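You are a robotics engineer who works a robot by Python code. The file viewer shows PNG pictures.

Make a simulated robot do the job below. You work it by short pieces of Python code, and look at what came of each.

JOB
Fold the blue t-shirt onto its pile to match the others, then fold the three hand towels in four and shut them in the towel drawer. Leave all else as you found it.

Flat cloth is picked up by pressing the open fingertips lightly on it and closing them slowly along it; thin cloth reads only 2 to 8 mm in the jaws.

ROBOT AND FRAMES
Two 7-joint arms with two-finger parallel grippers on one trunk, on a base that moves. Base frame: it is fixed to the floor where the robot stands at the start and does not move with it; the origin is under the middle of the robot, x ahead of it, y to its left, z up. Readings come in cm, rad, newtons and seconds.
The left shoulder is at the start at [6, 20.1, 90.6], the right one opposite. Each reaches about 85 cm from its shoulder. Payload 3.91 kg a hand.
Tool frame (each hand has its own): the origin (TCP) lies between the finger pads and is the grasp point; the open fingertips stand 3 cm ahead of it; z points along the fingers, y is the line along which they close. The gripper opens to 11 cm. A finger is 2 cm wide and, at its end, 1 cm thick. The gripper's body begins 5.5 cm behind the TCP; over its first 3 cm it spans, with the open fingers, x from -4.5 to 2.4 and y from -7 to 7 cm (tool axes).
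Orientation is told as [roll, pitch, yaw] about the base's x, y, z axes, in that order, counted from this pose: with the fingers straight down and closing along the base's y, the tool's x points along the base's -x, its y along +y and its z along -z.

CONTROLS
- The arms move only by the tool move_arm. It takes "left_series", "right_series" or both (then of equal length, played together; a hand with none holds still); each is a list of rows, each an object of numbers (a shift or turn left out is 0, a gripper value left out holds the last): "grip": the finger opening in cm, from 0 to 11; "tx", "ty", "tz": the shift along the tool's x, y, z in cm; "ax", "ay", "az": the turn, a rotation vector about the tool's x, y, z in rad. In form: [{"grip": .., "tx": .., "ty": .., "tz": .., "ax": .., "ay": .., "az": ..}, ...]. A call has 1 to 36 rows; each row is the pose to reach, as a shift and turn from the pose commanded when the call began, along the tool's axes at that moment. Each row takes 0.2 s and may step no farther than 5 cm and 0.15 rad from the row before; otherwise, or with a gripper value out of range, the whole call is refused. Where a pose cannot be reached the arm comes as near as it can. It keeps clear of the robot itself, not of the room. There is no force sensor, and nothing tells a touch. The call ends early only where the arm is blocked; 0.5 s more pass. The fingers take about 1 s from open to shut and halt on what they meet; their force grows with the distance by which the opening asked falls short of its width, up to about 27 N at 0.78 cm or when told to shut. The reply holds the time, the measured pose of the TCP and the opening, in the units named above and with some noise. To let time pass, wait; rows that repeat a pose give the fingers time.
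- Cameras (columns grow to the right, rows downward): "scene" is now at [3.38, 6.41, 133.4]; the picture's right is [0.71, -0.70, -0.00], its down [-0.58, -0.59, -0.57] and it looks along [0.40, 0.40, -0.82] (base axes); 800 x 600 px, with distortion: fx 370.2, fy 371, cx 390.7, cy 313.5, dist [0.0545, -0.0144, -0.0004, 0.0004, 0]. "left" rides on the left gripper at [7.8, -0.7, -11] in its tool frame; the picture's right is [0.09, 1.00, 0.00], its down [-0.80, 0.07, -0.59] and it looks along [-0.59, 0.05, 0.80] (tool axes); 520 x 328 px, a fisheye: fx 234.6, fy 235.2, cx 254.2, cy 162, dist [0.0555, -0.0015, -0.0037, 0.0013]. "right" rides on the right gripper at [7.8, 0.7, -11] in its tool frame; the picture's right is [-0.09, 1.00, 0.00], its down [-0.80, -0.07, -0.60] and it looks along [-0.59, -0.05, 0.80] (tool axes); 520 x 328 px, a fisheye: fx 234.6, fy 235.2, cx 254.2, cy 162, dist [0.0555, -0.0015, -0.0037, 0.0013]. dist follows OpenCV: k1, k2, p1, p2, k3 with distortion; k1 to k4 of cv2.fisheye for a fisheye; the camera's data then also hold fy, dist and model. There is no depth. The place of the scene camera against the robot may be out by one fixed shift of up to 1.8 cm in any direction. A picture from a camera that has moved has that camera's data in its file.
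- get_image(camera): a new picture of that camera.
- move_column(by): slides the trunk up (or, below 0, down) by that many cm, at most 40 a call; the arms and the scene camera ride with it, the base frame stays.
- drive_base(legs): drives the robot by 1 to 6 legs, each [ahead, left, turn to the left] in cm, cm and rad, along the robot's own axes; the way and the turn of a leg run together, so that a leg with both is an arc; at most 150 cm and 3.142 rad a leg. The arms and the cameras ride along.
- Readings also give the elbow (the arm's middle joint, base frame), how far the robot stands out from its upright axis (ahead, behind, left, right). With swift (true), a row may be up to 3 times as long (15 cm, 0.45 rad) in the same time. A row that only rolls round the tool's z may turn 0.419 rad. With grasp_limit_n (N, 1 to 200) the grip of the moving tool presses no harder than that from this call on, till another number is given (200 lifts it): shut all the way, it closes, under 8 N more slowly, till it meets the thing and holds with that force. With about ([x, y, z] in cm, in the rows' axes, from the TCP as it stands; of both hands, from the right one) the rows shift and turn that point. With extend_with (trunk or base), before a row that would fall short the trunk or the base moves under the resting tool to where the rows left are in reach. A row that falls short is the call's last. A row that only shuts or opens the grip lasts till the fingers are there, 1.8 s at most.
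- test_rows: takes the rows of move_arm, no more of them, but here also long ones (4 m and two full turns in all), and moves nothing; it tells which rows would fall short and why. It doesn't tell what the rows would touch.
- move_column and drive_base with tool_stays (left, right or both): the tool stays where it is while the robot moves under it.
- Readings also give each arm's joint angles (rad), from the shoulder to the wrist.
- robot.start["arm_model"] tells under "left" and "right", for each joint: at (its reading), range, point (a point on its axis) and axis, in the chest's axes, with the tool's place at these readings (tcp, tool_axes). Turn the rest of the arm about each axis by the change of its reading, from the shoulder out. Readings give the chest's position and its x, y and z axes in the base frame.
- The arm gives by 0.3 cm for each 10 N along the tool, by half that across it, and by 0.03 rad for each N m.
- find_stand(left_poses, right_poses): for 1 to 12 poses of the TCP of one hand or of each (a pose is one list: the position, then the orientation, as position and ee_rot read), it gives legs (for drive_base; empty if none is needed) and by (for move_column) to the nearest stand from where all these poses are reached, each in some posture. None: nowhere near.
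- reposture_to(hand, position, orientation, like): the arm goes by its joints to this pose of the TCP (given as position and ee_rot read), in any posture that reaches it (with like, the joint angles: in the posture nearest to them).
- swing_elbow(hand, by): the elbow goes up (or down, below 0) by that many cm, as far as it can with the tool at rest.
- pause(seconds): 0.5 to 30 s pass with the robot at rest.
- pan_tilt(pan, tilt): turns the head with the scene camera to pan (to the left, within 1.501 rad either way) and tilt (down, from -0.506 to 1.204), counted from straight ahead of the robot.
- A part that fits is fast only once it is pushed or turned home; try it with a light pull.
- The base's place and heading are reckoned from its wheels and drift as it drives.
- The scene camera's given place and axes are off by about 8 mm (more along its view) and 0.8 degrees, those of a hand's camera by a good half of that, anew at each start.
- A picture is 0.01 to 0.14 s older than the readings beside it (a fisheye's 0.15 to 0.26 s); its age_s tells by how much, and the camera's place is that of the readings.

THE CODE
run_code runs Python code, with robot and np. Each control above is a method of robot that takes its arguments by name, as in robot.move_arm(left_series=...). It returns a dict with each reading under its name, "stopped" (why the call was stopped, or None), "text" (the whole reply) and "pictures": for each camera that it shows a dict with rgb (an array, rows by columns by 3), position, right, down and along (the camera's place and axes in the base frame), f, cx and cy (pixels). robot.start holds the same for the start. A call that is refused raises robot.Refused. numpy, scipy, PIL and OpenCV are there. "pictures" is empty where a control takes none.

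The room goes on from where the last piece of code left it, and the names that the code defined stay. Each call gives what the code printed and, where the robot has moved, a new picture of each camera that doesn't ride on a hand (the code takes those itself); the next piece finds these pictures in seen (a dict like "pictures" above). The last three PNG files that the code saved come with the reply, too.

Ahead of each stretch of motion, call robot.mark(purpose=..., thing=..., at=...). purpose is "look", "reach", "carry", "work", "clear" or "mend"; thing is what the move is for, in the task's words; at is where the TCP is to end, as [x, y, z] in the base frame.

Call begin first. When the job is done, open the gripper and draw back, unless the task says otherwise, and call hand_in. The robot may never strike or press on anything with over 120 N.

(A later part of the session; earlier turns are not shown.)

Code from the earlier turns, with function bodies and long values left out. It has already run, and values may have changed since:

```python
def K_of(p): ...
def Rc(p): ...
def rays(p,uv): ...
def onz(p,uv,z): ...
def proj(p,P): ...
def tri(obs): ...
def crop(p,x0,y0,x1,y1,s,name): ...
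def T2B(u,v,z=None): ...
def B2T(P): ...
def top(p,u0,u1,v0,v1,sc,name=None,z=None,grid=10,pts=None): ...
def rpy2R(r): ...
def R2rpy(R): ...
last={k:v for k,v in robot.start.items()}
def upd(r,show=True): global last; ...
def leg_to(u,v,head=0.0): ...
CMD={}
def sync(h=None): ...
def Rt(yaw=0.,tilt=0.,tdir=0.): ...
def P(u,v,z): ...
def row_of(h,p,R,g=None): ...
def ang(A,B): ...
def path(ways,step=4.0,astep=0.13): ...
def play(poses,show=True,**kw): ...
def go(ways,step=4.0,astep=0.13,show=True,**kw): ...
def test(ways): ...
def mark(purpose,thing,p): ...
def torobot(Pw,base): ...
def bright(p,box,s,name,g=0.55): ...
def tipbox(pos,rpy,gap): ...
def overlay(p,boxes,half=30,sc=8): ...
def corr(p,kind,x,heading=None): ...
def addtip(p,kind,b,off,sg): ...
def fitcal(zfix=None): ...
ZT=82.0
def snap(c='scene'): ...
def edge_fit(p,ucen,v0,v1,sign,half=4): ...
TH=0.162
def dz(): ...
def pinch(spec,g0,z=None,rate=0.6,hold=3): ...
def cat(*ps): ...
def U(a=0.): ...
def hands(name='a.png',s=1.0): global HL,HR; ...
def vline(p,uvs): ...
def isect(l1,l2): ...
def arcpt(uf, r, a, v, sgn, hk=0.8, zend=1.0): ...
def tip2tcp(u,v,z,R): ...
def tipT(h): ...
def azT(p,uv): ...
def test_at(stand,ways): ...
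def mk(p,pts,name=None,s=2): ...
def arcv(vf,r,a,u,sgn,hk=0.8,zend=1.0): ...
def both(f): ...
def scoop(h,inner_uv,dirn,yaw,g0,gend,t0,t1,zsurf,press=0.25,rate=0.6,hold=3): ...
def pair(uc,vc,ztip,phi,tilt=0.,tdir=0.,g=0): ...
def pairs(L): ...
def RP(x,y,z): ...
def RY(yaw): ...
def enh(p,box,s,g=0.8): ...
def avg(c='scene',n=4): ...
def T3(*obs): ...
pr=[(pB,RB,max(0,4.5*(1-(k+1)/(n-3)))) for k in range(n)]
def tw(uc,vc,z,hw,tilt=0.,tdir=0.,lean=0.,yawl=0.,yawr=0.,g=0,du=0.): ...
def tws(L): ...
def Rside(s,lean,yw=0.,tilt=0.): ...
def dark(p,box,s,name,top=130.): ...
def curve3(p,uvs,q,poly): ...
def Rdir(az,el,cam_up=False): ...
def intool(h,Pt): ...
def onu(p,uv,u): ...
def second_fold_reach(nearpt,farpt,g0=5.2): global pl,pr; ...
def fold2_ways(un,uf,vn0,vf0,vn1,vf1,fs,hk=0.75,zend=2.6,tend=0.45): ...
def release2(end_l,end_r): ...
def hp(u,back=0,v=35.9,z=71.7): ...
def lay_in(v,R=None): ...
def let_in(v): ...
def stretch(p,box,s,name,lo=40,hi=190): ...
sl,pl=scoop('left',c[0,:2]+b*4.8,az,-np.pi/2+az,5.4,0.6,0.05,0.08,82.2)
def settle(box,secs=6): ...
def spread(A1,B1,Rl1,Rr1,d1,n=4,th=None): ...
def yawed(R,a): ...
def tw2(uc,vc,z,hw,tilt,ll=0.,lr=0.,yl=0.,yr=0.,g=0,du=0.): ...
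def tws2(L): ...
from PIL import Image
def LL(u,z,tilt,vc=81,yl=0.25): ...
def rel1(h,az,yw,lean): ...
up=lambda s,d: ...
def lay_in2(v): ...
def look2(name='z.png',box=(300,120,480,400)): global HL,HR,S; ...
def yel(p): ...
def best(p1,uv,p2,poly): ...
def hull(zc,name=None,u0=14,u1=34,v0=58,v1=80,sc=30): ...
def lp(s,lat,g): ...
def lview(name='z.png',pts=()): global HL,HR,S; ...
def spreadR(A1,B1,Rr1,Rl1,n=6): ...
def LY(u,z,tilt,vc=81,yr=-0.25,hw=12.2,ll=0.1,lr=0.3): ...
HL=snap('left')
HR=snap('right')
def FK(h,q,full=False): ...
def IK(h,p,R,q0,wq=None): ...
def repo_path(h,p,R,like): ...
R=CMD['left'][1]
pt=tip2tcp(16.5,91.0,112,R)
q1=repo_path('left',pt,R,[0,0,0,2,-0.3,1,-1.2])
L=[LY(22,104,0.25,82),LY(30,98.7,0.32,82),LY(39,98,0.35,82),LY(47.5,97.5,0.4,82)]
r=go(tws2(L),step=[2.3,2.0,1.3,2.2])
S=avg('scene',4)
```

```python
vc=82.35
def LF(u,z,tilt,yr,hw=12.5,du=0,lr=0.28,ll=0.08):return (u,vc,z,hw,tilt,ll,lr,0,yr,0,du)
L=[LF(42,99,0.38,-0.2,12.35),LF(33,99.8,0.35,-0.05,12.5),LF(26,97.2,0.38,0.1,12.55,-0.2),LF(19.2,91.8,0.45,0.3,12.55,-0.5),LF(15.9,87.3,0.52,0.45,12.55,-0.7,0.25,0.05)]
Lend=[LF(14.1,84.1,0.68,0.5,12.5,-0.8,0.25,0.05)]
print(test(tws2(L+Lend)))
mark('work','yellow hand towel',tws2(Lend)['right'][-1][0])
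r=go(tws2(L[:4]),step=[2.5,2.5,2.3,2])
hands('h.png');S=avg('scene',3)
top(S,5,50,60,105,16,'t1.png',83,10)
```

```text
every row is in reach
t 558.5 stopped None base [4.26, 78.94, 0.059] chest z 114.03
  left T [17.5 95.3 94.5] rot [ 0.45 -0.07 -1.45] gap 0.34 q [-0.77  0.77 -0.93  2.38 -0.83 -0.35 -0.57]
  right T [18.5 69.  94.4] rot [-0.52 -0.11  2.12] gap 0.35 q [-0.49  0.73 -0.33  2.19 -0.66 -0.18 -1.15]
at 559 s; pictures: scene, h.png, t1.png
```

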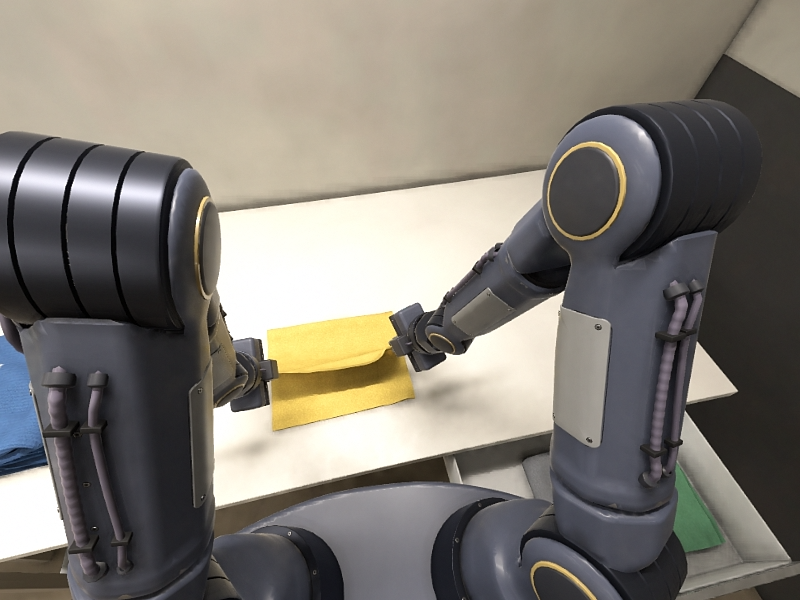

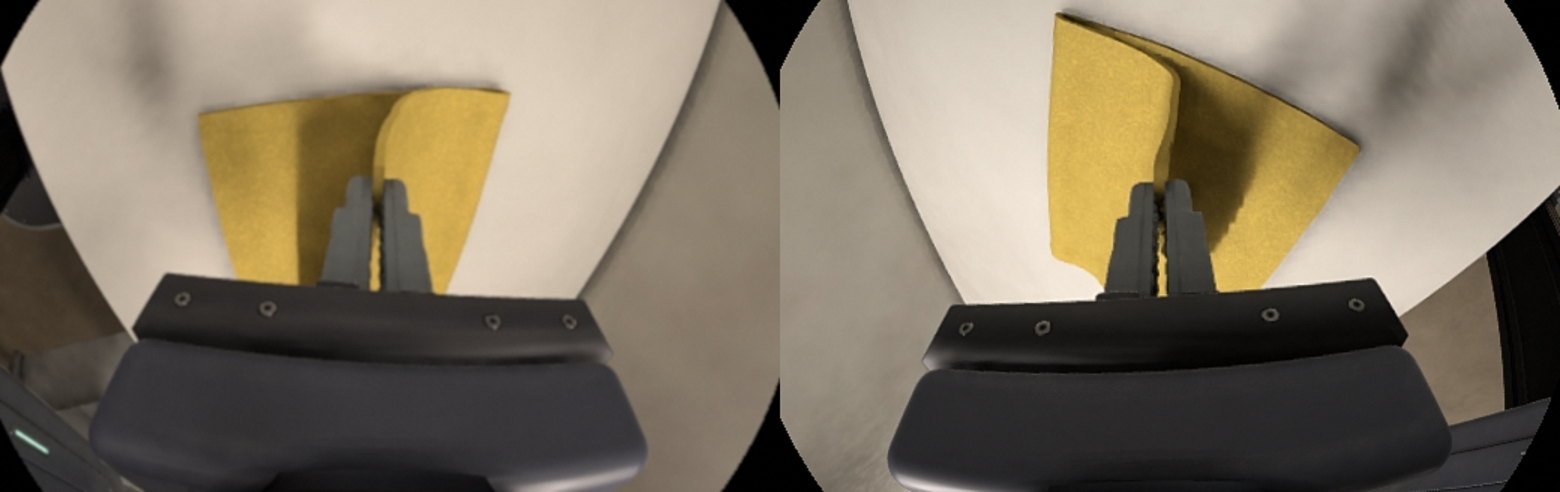

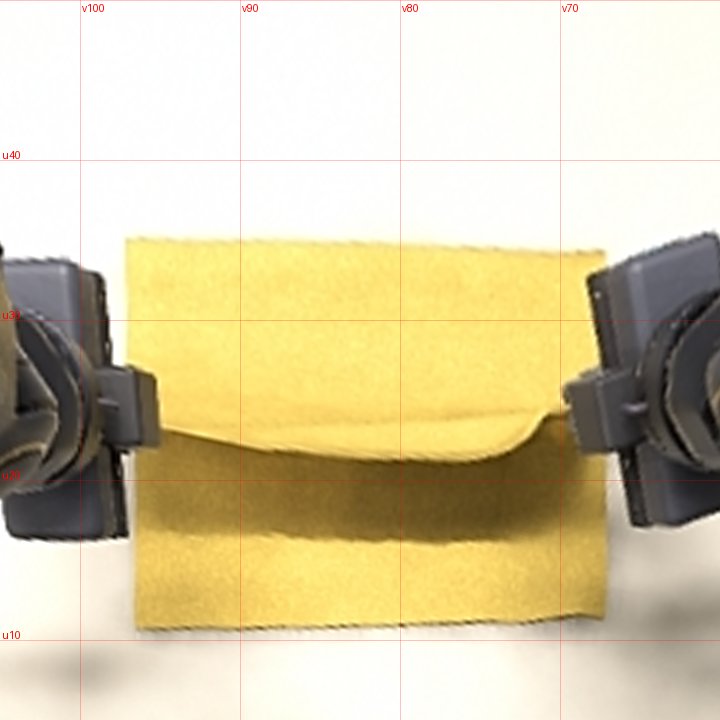

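```python
L2=[LF(15.9,87.3,0.52,0.45,12.55,-0.7,0.25,0.05),LF(14.0,84.1,0.66,0.5,12.55,-0.8,0.25,0.05)]
print(test(tws2(L2)))
r=go(tws2(L2),step=[1.5,1.0])
hands('h.png');S=avg('scene',3)
top(S,5,50,60,105,16,'t1.png',83,10)
```

```text
every row is in reach
t 561.5 stopped None base [4.26, 78.93, 0.059] chest z 114.0
  left T [11.4 95.3 86.5] rot [ 0.66 -0.03 -1.44] gap 0.35 q [-0.52  1.27 -0.59  2.57  0.01 -1.15 -1.14]
  right T [13.1 69.  86.4] rot [-0.69  0.13  2.27] gap 0.35 q [-0.74  1.25 -0.57  2.38 -0.23 -0.97 -1.5 ]
at 562 s; pictures: scene, h.png, t1.png
```

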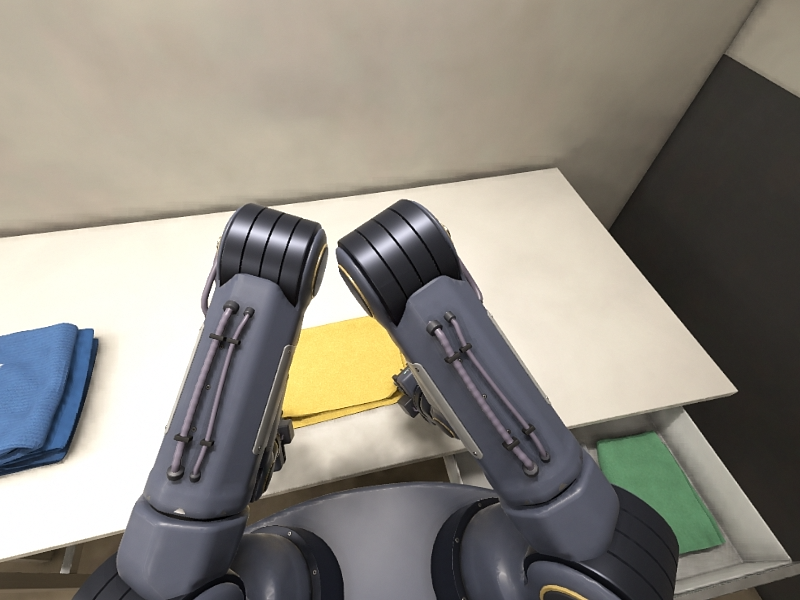

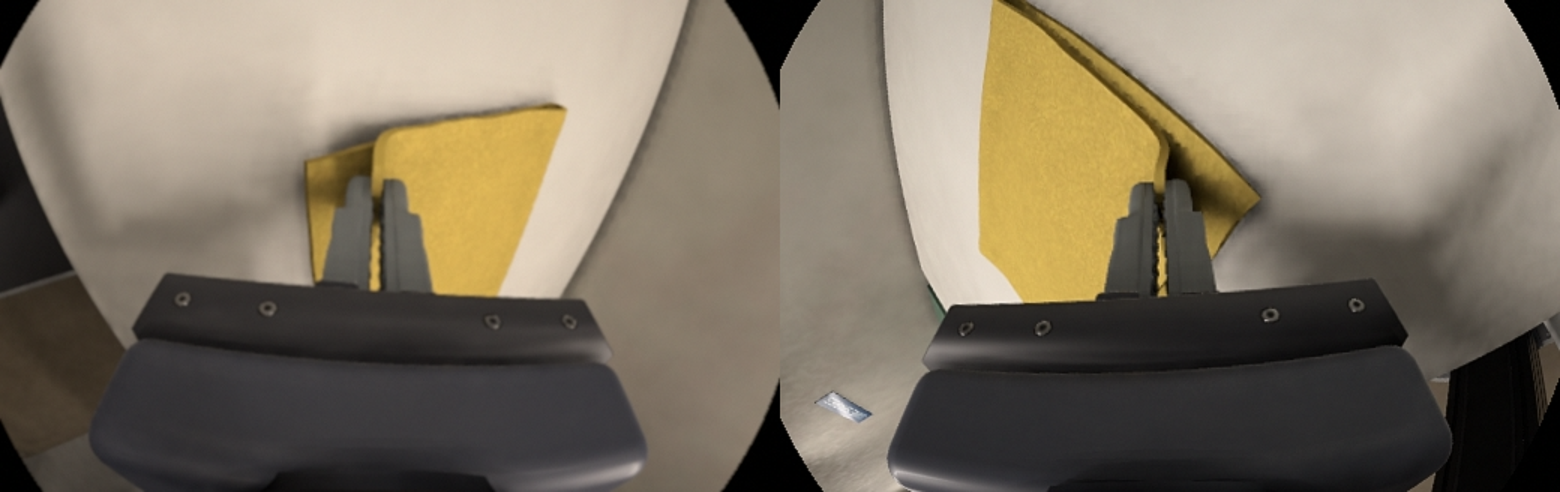

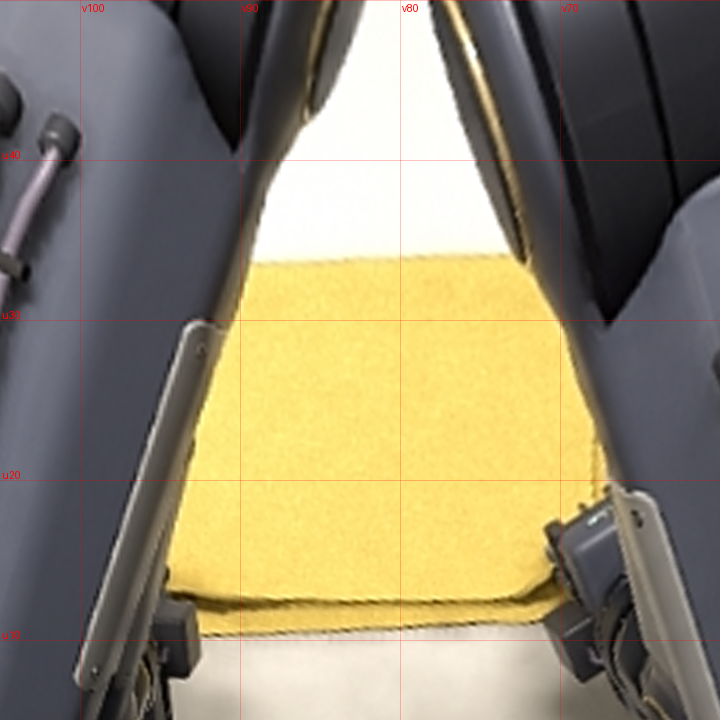

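```python
a,b=tw2(13.3,vc-0.4,84.1,12.55,0.62,0.05,0.25,0,0.5,0,-0.8)
def rel1(h,t,az,yw,lean,t0=0.62):
    d=np.array([np.cos(az),np.sin(az)]);out=[]
    for s,z,tl,g in[(0.5,84.4,0.58,1.5),(1.1,84.7,0.48,2.8),(5.0,84.8,0.28,2.8),(5.3,91.5,0.1,3.2)]:
        R=tw2(0,0,0,0,tl,lean*tl/t0,lean*tl/t0,yw,yw)[0 if h=='left' else 1][1]
        out.append((tip2tcp(t[0]+s*d[0],t[1]+s*d[1],z,R),R,g))
    return out
w={'left':[a]+rel1('left',(12.5,vc-0.4+12.55),np.pi,0,0.05),'right':[b]+rel1('right',(14.1,vc-0.4-12.55),np.pi+0.55,0.5,0.25)}
print(test(w))
mark('clear','yellow hand towel',w['right'][-1][0])
r=go(w,step=[0.5,0.3,0.4,1.2,2.5])
hands('h.png');S=avg('scene',3)
top(S,5,50,60,105,16,'t1.png',83,10)
```

```text
every row is in reach
t 564.4 stopped None base [4.26, 78.93, 0.059] chest z 114.0
  left T [ 6.9 94.7 94.5] rot [ 0.1  -0.01 -1.41] gap 3.14 q [-0.71  0.54 -0.68  2.49 -0.22  0.14 -1.15]
  right T [ 9.3 66.5 94.4] rot [-0.11  0.02  2.23] gap 3.26 q [-0.57  0.63 -0.28  2.26 -0.51  0.31 -1.36]
at 564 s; pictures: scene, h.png, t1.png
```

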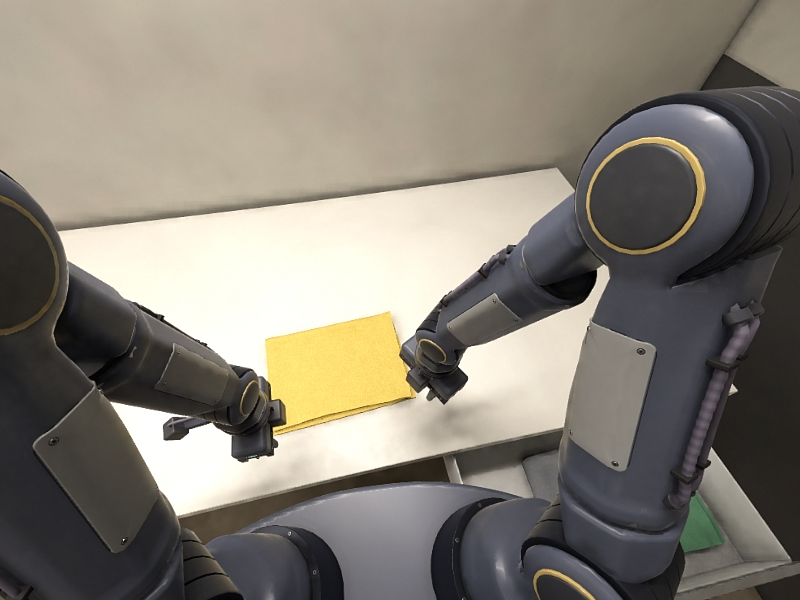

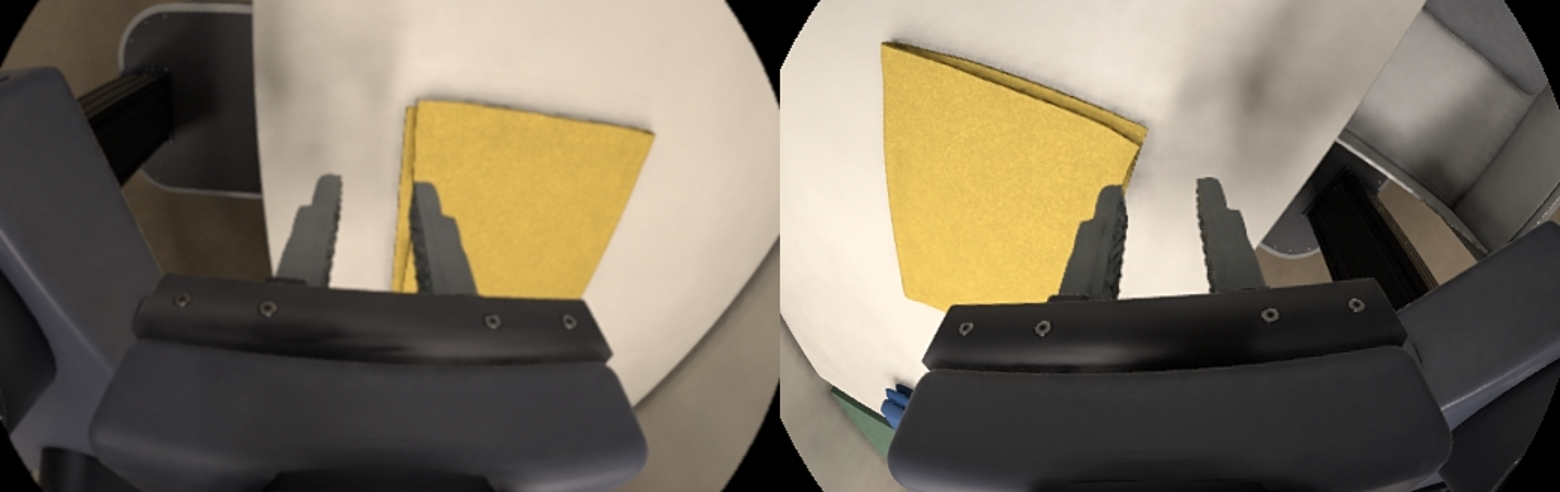

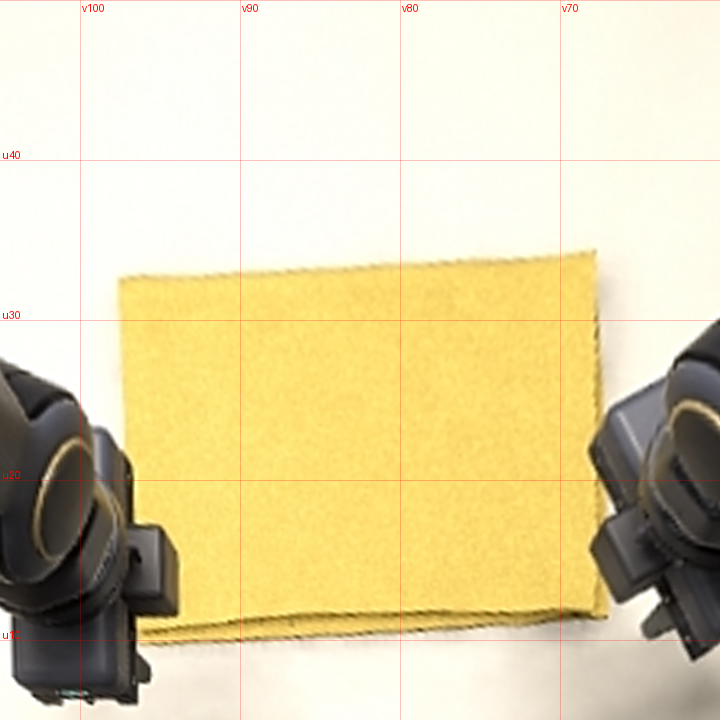

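```python
un,uf=12.7,30.3;vLn,vLf=96.7,97.5
sl,sr=second_fold_reach((un,vLn-4.6),(uf,vLf-4.6))
w={'left':[(P(22,97,95),Rt(-2.5,0.1,0),4.5),up(sl,4.5)],'right':[(P(11,78,94),Rt(1.0,0.1,0),4.5),up(sr,4.5)]}
def fold2b(n0,n1,f0,f1,fs,hk=0.75,zend=2.6,tend=0.45):
    wl=[];wr=[]
    for f in fs:
        a=np.pi*f;t=-0.15*max(0,1-2*f)+tend*max(0,2*f-1);s=(1-np.cos(a))/2
        for w_,p0,p1,yaw in((wl,f0,f1,-np.pi+1e-3),(wr,n0,n1,0)):
            R=Rt(yaw,t,np.pi/2);rr=(p0[1]-p1[1])/2
            w_.append((tip2tcp(p0[0]+(p1[0]-p0[0])*s,p0[1]+(p1[1]-p0[1])*s,ZT+0.3+hk*rr*np.sin(a)+(zend-0.3)*f,R),R,0))
    return {'left':wl,'right':wr}
ff=fold2b((un,92.7),(14,70.8),(uf,93.5),(31.8,71.4),[0.25,0.5,0.75,1.0])
print(test(w))
print(test({h:w[h]+[up(s_,0)]+ff[h] for h,s_ in(('left',sl),('right',sr))}))
```

```text
every row is in reach
every row is in reach
at 564 s; pictures: scene
```

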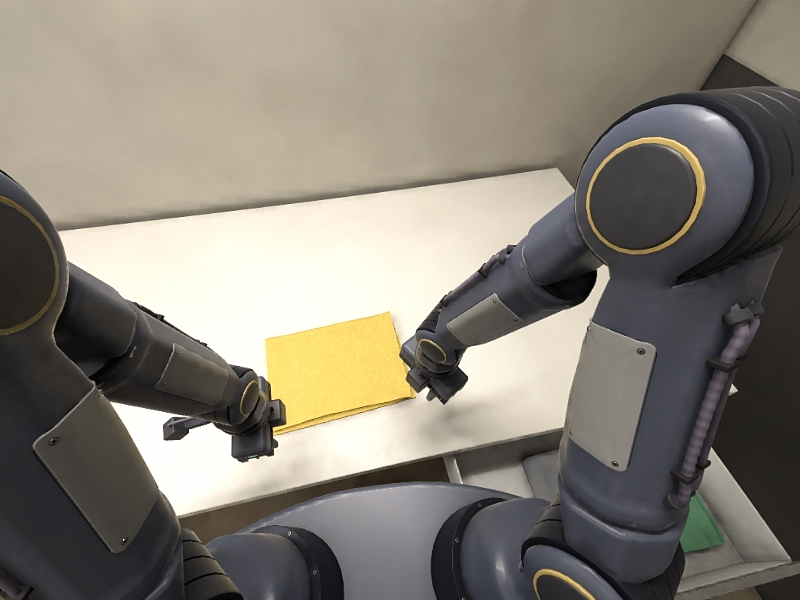

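```python
mark('reach','yellow hand towel',sr[0])
r=go(w,step=3.5)
hands('h.png')
for H,uu,vv in((HL,uf,vLf),(HR,un,vLn)):
    print(proj(H,T2B(np.array([uu,uu]),np.array([vv,vv-4.6]),82.6))*1.5)
print(last['left_elbow'],last['right_elbow'])
```

```text
t 569.1 stopped None base [4.26, 78.93, 0.059] chest z 114.18
  left T [30.3 95.9 89.7] rot [ 0.1   0.   -2.98] gap 5.17 q [ 0.16  0.88  0.09  1.57 -0.5   0.72 -2.75]
  right T [12.8 95.  89.9] rot [-0.1  -0.    0.16] gap 5.26 q [-1.29  1.38 -0.59  1.39  0.45  0.89  0.56]
[[341.90293907 156.82090978]
 [422.65842196 160.50156755]]
[[423.34010812 158.29673164]
 [341.51301798 161.74137904]]
[34.05, 112.07, 132.87] [18.78, 87.77, 130.96]
at 569 s; pictures: scene, h.png
```

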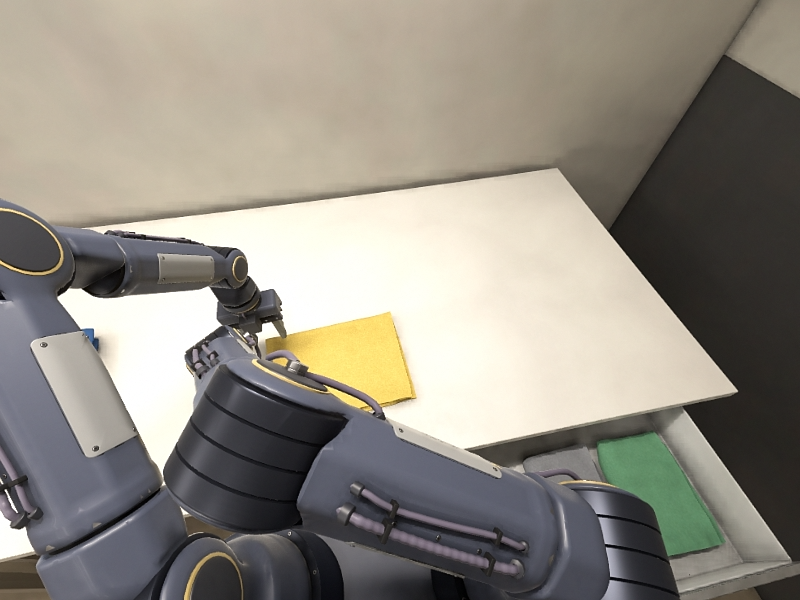

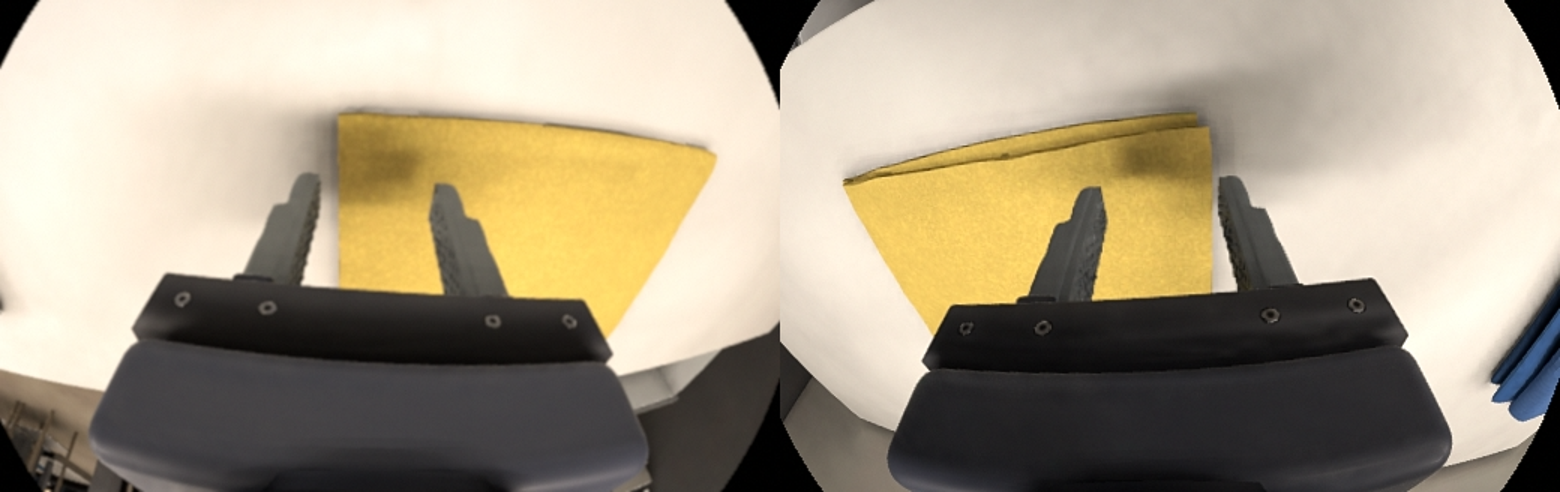

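```python
sl,sr=second_fold_reach((un-0.1,92.1),(uf,92.9),5.7)
w={'left':[(sl[0],sl[1],5.7)],'right':[(sr[0],sr[1],5.7)]}
print(test({h:w[h]+ff[h] for h in w}))
r=go(w,step=1.3,show=False)
r=play({'left':pl,'right':pr})
hands('h.png')
print(tipT('left'),tipT('right'))
```

```text
every row is in reach
t 572.9 stopped None base [4.26, 78.94, 0.059] chest z 114.18
  left T [30.3 94.2 85.6] rot [ 0.17  0.   -2.98] gap 0.9 q [ 0.21  0.99  0.13  1.54 -0.5   0.63 -2.78]
  right T [12.8 93.3 85.5] rot [-0.17 -0.    0.17] gap 1.01 q [-1.28  1.48 -0.59  1.37  0.44  0.86  0.58]
[30.2994     93.49135056 82.16993694] [12.6        92.69135086 82.16993705]
at 573 s; pictures: scene, h.png
```

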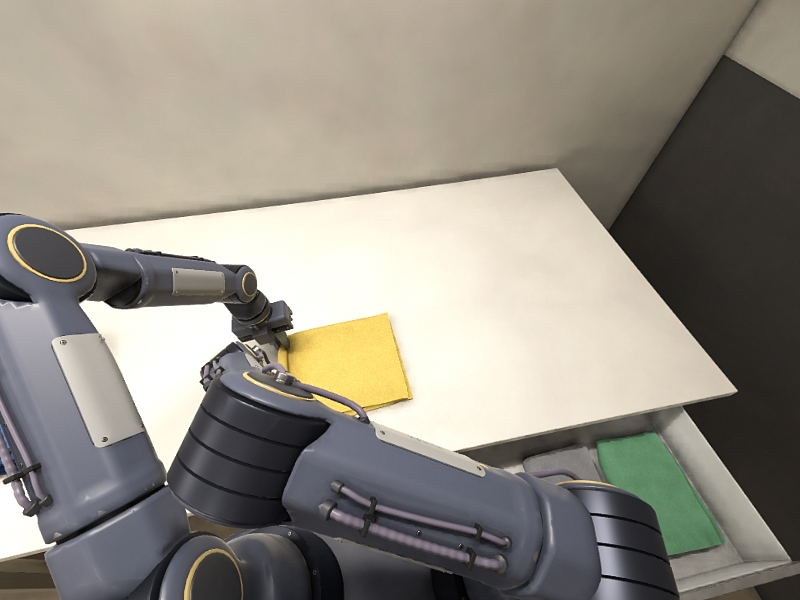

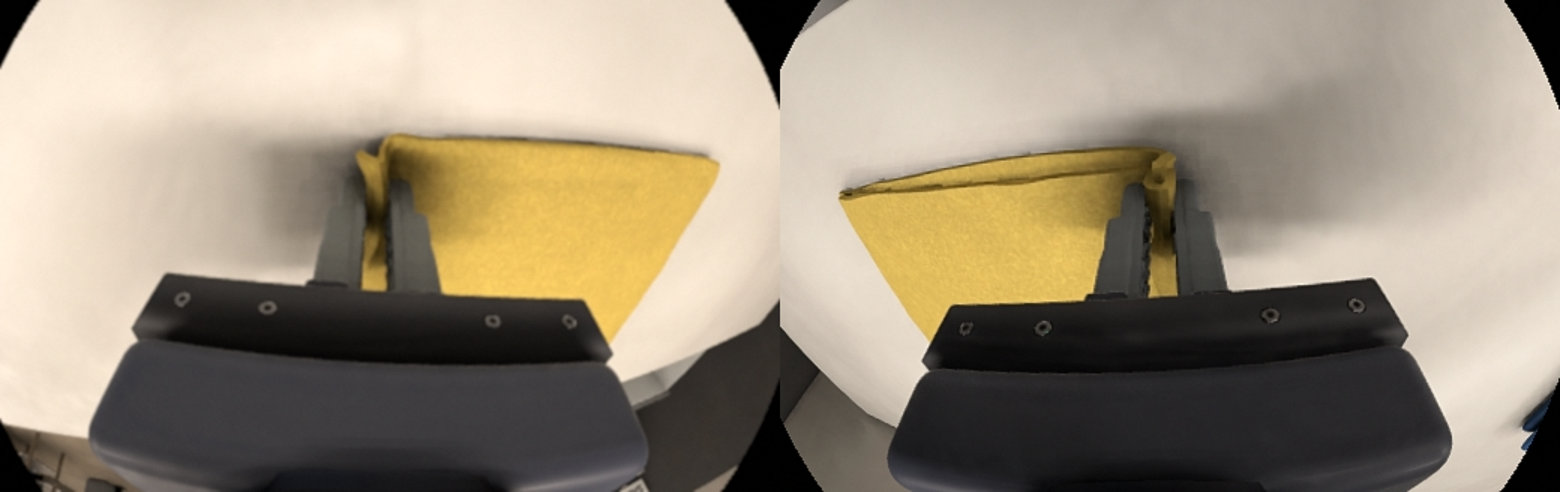

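```python
n0,f0=(12.6,92.7),(30.3,93.5)
w=fold2b(n0,(13.9,71.3),f0,(31.7,71.9),[0.12,0.25,0.38,0.5])
print(test(fold2b(n0,(13.9,71.3),f0,(31.7,71.9),[0.12,0.25,0.38,0.5,0.62,0.75,0.88,1.0])))
mark('work','yellow hand towel',tip2tcp(13.9,71.3,84.6,Rt(0,0.45,np.pi/2)))
r=go(w,step=1.8)
hands('h.png');S=avg('scene',3)
W=Image.new('RGB',(1440,720))
top(HL,5,41,60,96,20,'t1.png',82.8,2);top(HR,5,41,60,96,20,'t2.png',82.8,2)
W.paste(Image.open('t1.png'),(0,0));W.paste(Image.open('t2.png'),(720,0));W.save('z.png')
```

```text
every row is in reach
t 575.7 stopped None base [4.26, 78.94, 0.059] chest z 114.04
  left T [30.8 82.8 94.6] rot [-0.    0.   -2.99] gap 0.79 q [-0.2   0.95  0.06  1.42 -0.5   0.91 -2.47]
  right T [13.4 81.8 94.6] rot [-0.   -0.    0.16] gap 0.81 q [-1.14  1.03 -0.61  1.82  0.42  0.68  0.26]
at 576 s; pictures: scene, t1.png, t2.png, z.png
```

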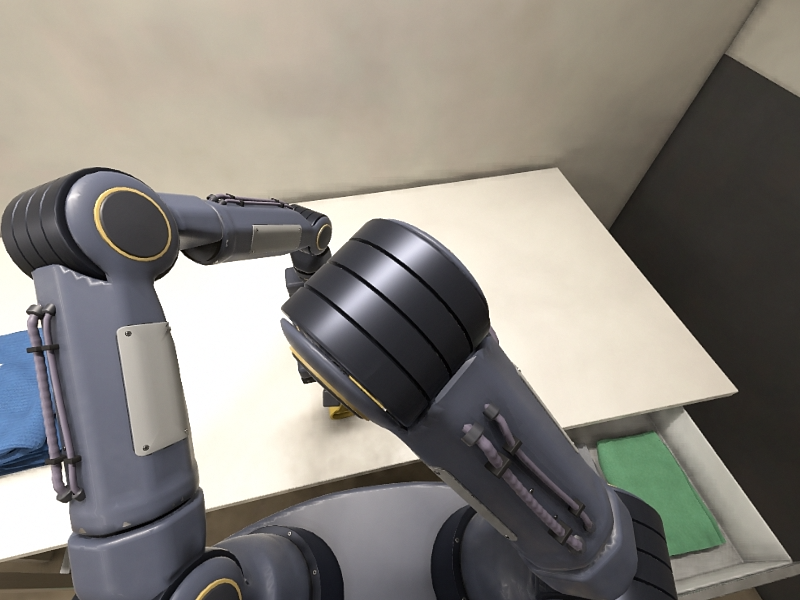

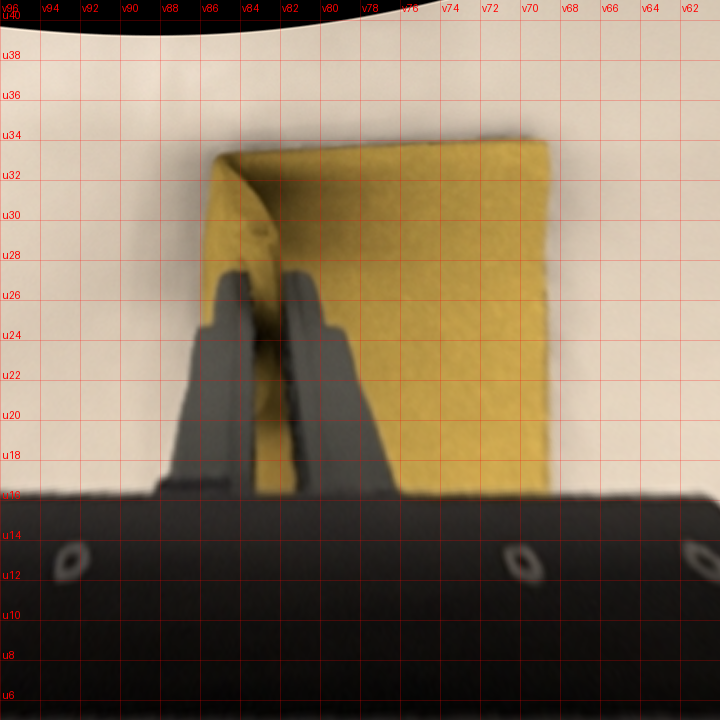

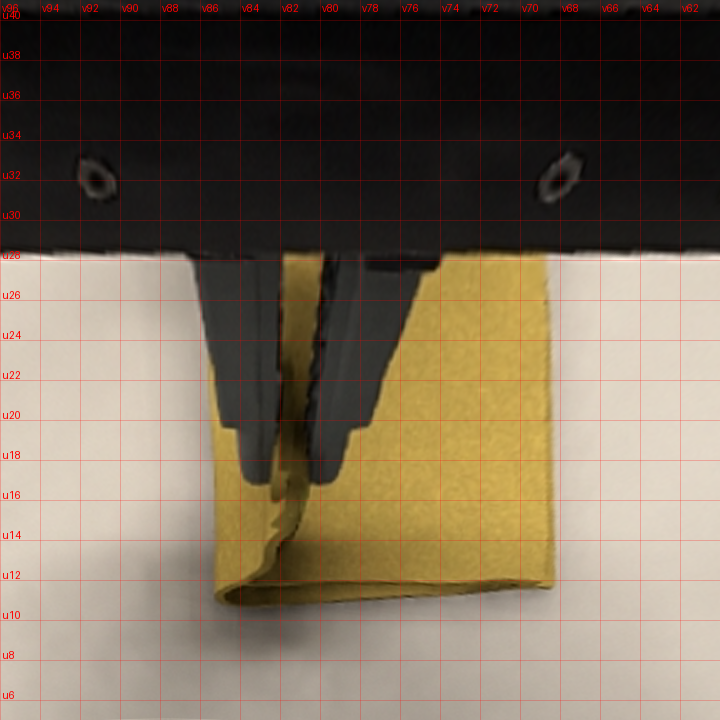

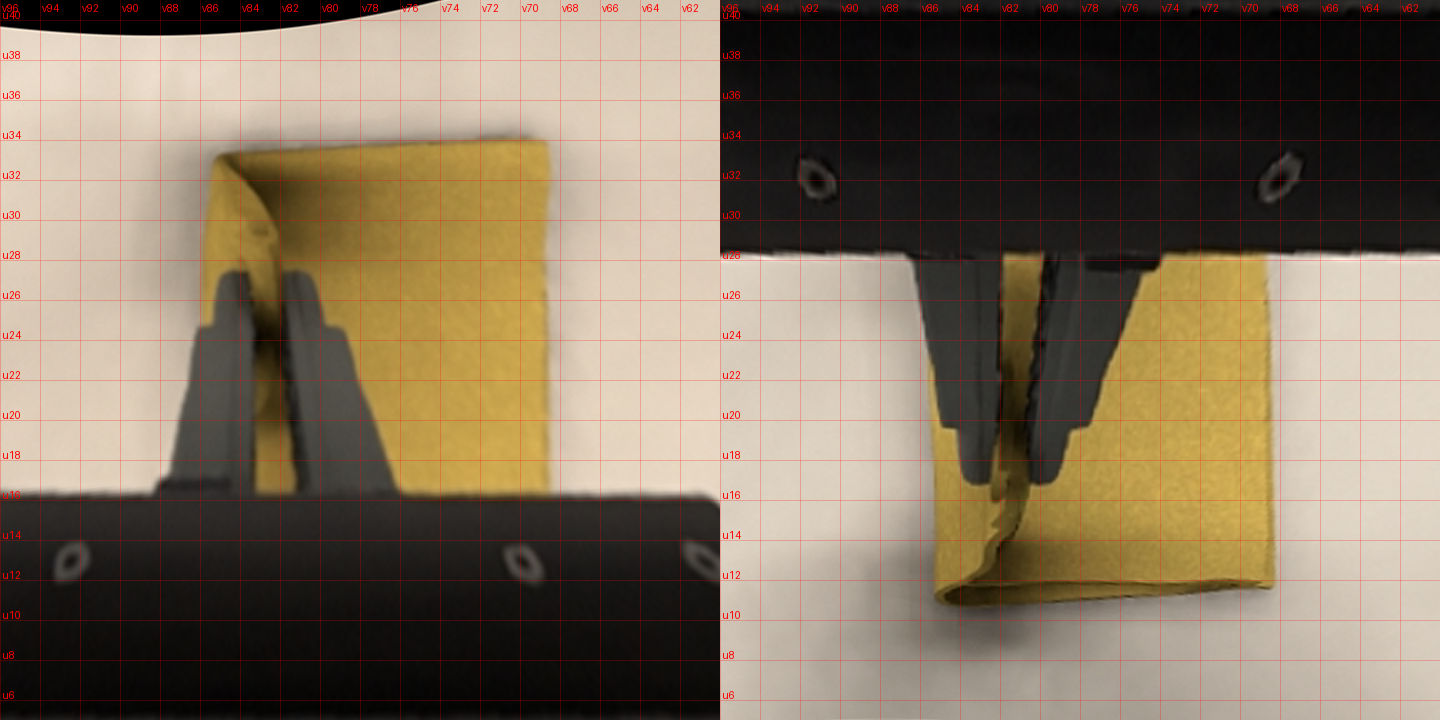

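```python
w=fold2b(n0,(13.9,71.8),f0,(31.6,72.2),[0.62,0.75,0.88,1.0])
print(test(w))
r=go(w,step=[1.8,1.8,1.6,1.2])
hands('h.png')
w=release2((P(30,97,104),Rt(-2.1),3.4),(P(11,68,99),Rt(1.0),5.0))
print(test(w))
```

```text
every row is in reach
t 579.4 stopped None base [4.26, 78.93, 0.059] chest z 114.02
  left T [31.6 71.  87.3] rot [-0.45 -0.   -2.98] gap 0.75 q [-0.52  1.53 -0.07  0.75 -0.59  1.39 -2.26]
  right T [14.  70.5 87.2] rot [ 0.45 -0.    0.16] gap 0.78 q [-0.15  0.91 -0.08  2.02  0.59  0.29 -0.57]
every row is in reach
at 579 s; pictures: scene, h.png
```

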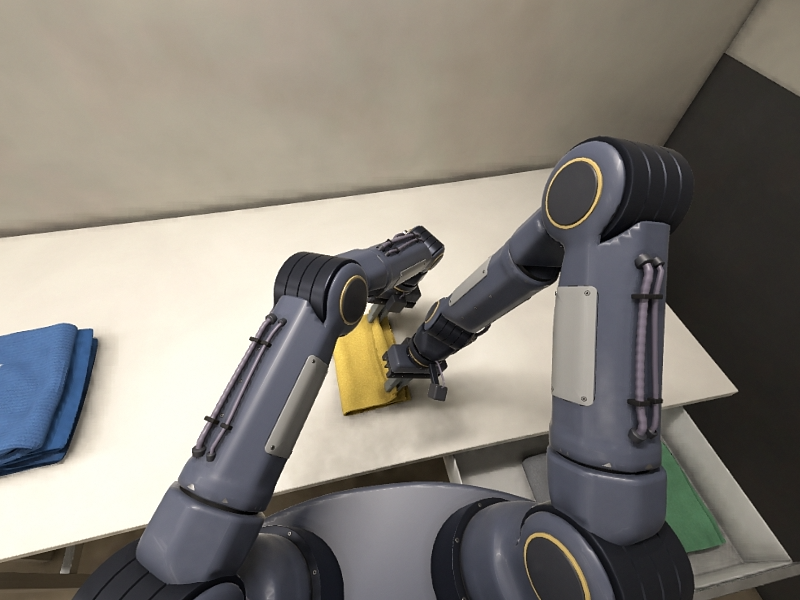

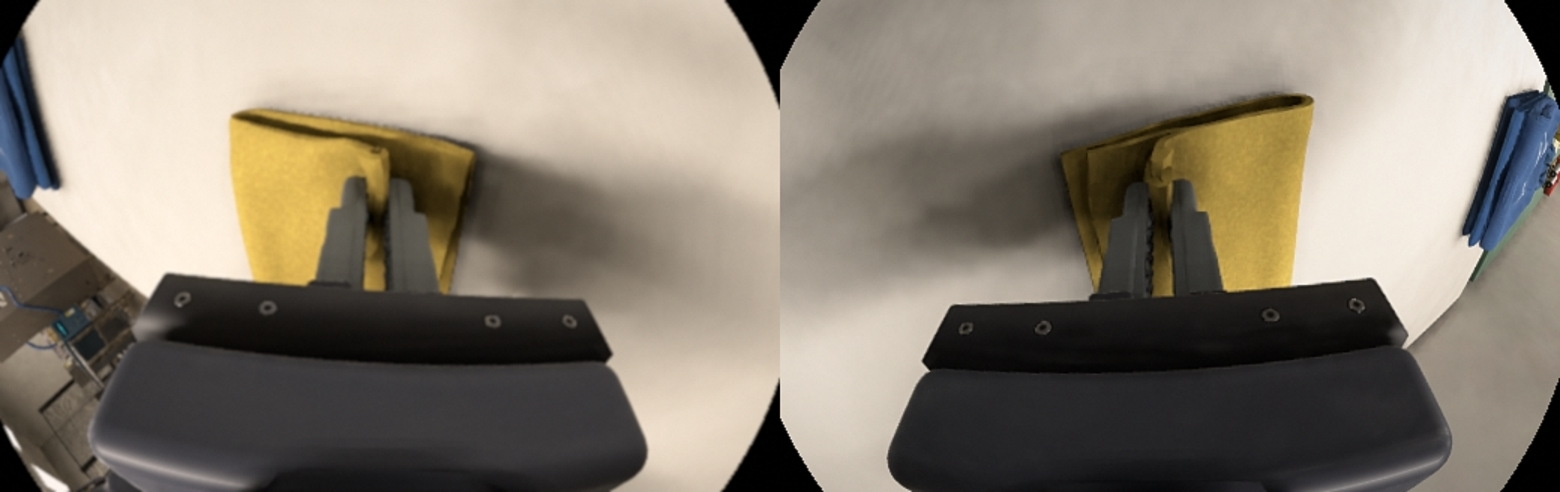

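```python
mark('clear','yellow hand towel',w['right'][-1][0])
r=go(w,step=[0.3,0.4,1.2,2.5,4])
hands('h.png');S=avg('scene',3)
top(S,5,45,58,98,18,'t1.png',83.3,10)
top(HR,5,45,58,98,18,'t2.png',83.3,10)
```

```text
t 583.9 stopped None base [4.26, 78.93, 0.059] chest z 114.11
  left T [ 30.2  97.2 104. ] rot [-0.    0.   -1.94] gap 3.43 q [-0.13  0.62 -0.16  1.53 -0.31  1.02 -1.83]
  right T [11.1 68.1 99. ] rot [-0.   -0.    1.16] gap 4.95 q [-0.86  0.63 -0.54  2.1  -0.03  0.61 -0.69]
at 584 s; pictures: scene, h.png, t1.png, t2.png
```

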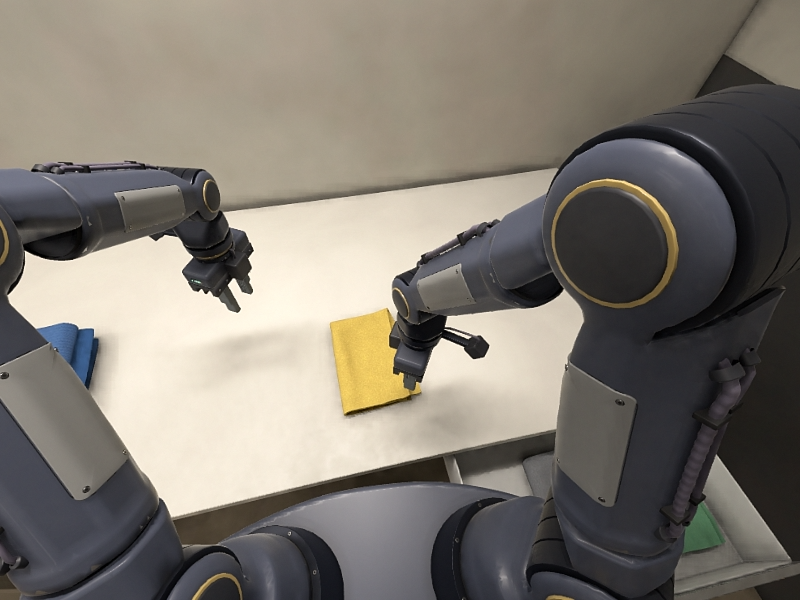

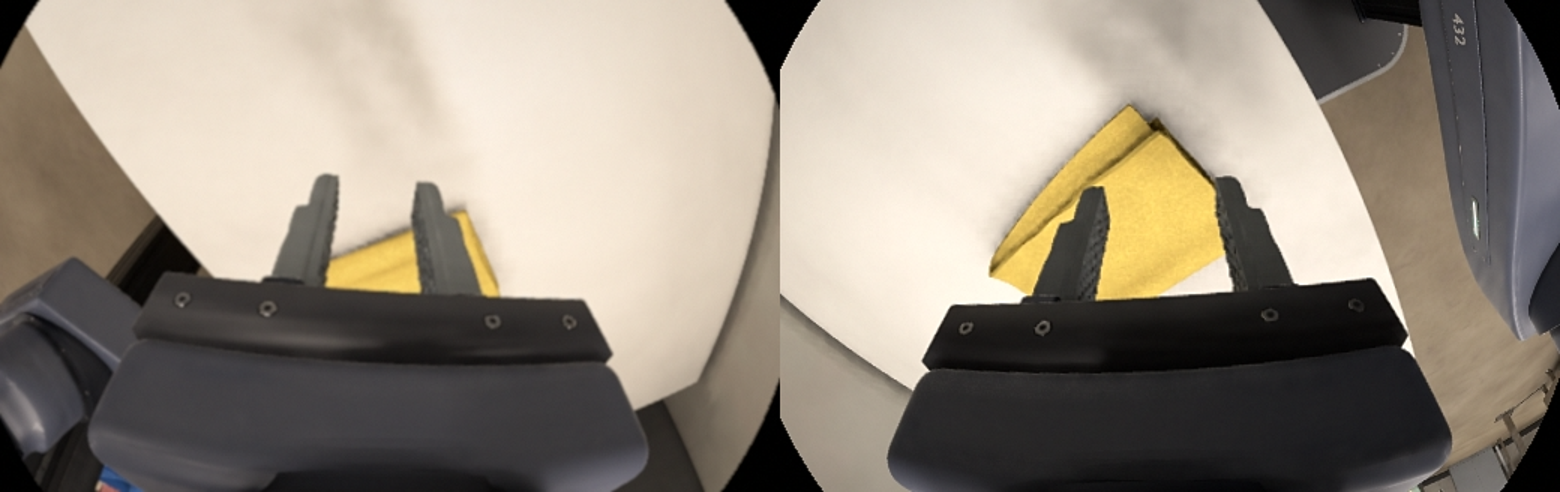

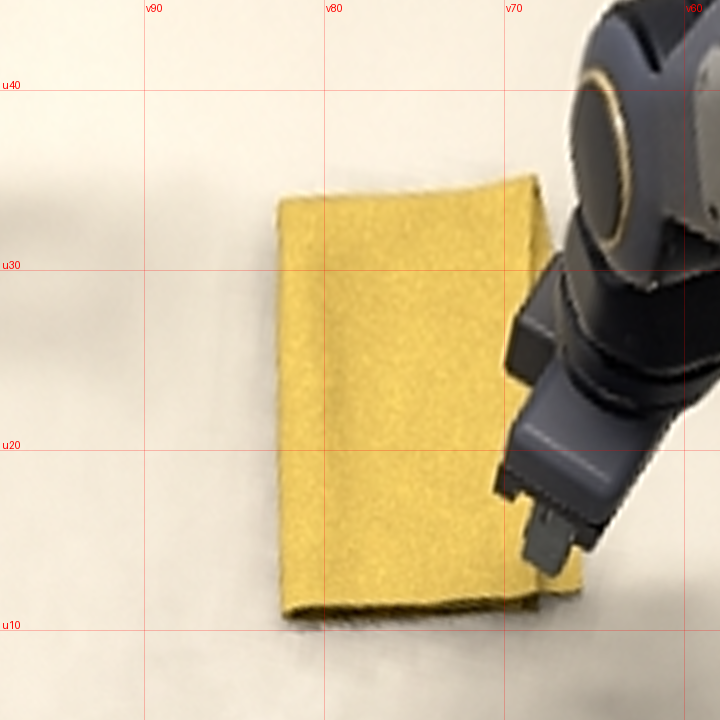

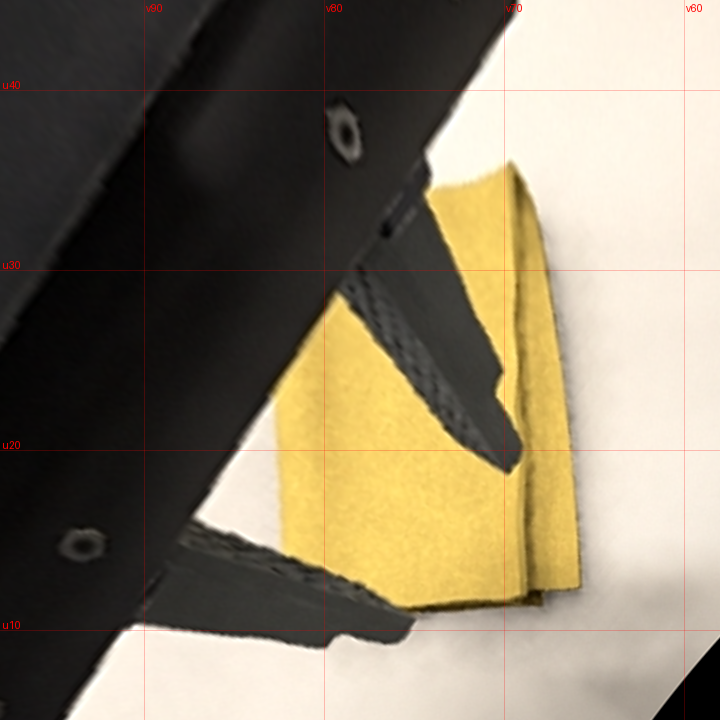

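```python
print(B2T(np.r_[last['robot x, y, heading'][:2],0]),last['robot x, y, heading'][2]-TH)
R=Rt(np.pi/2);vs=53.6
for stand in((-24,92,-0.1),(-24,94,-0.1),(-24,97,-0.1),(-26,94,0.0)):
    w={'right':[(P(15,75.2,88),R,0),(P(19,73,108),R,0),(P(5,60,108),R,0),(P(-6.5,vs,101),R,0)]+lay_in2(vs)['right']+let_in(vs)['right']}
    print(stand,test_at(stand,w)[:300])
```

```text
[-23.63419758  79.6573934    0.        ] -0.10300000000000001
(-24, 92, -0.1) every row is in reach
(-24, 94, -0.1) every row is in reach
(-24, 97, -0.1) every row is in reach
(-26, 94, 0.0) every row is in reach
at 584 s; pictures: scene
```

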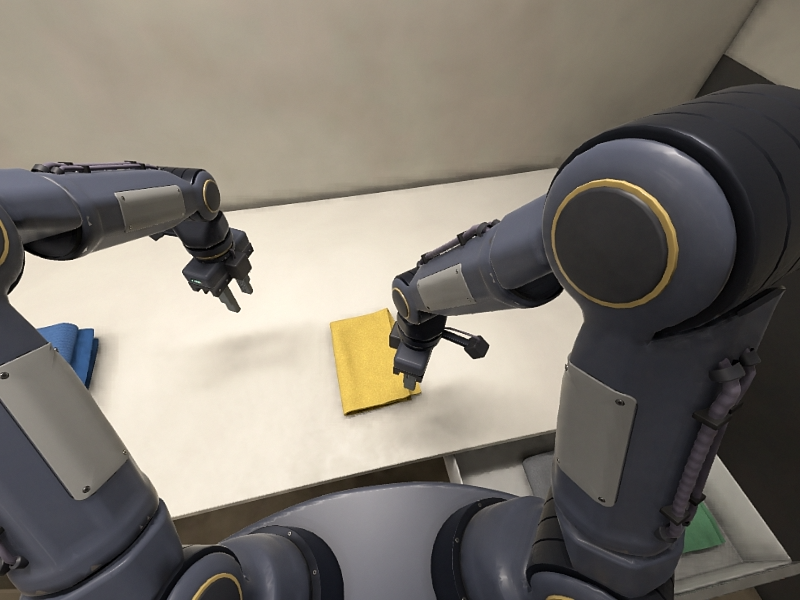

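```python
mark('reach','yellow hand towel',P(14,75.2,85.5))
leg=leg_to(-24,96.3,-0.1);print(leg)
upd(robot.drive_base(legs=[leg]),True);sync()
S=avg('scene',3);HR=avg('right',3)
top(S,-30,45,5,95,10,'t1.png',83.3,10)
top(HR,5,45,58,98,18,'t2.png',83.3,5)
```

```text
[-2.0502461030366557, 16.519892995093205, 0.0030000000000000027]
t 585.6 stopped None base [0.87, 95.67, 0.06] chest z 114.11
  left T [ 29.5 114.3 104. ] rot [-0.    0.   -1.94] gap 3.43 q [-0.13  0.62 -0.16  1.53 -0.31  1.02 -1.83]
  right T [10.8 85.1 99.1] rot [-0.   -0.    1.17] gap 4.95 q [-0.86  0.63 -0.54  2.1  -0.03  0.61 -0.69]
at 586 s; pictures: scene, t1.png, t2.png
```

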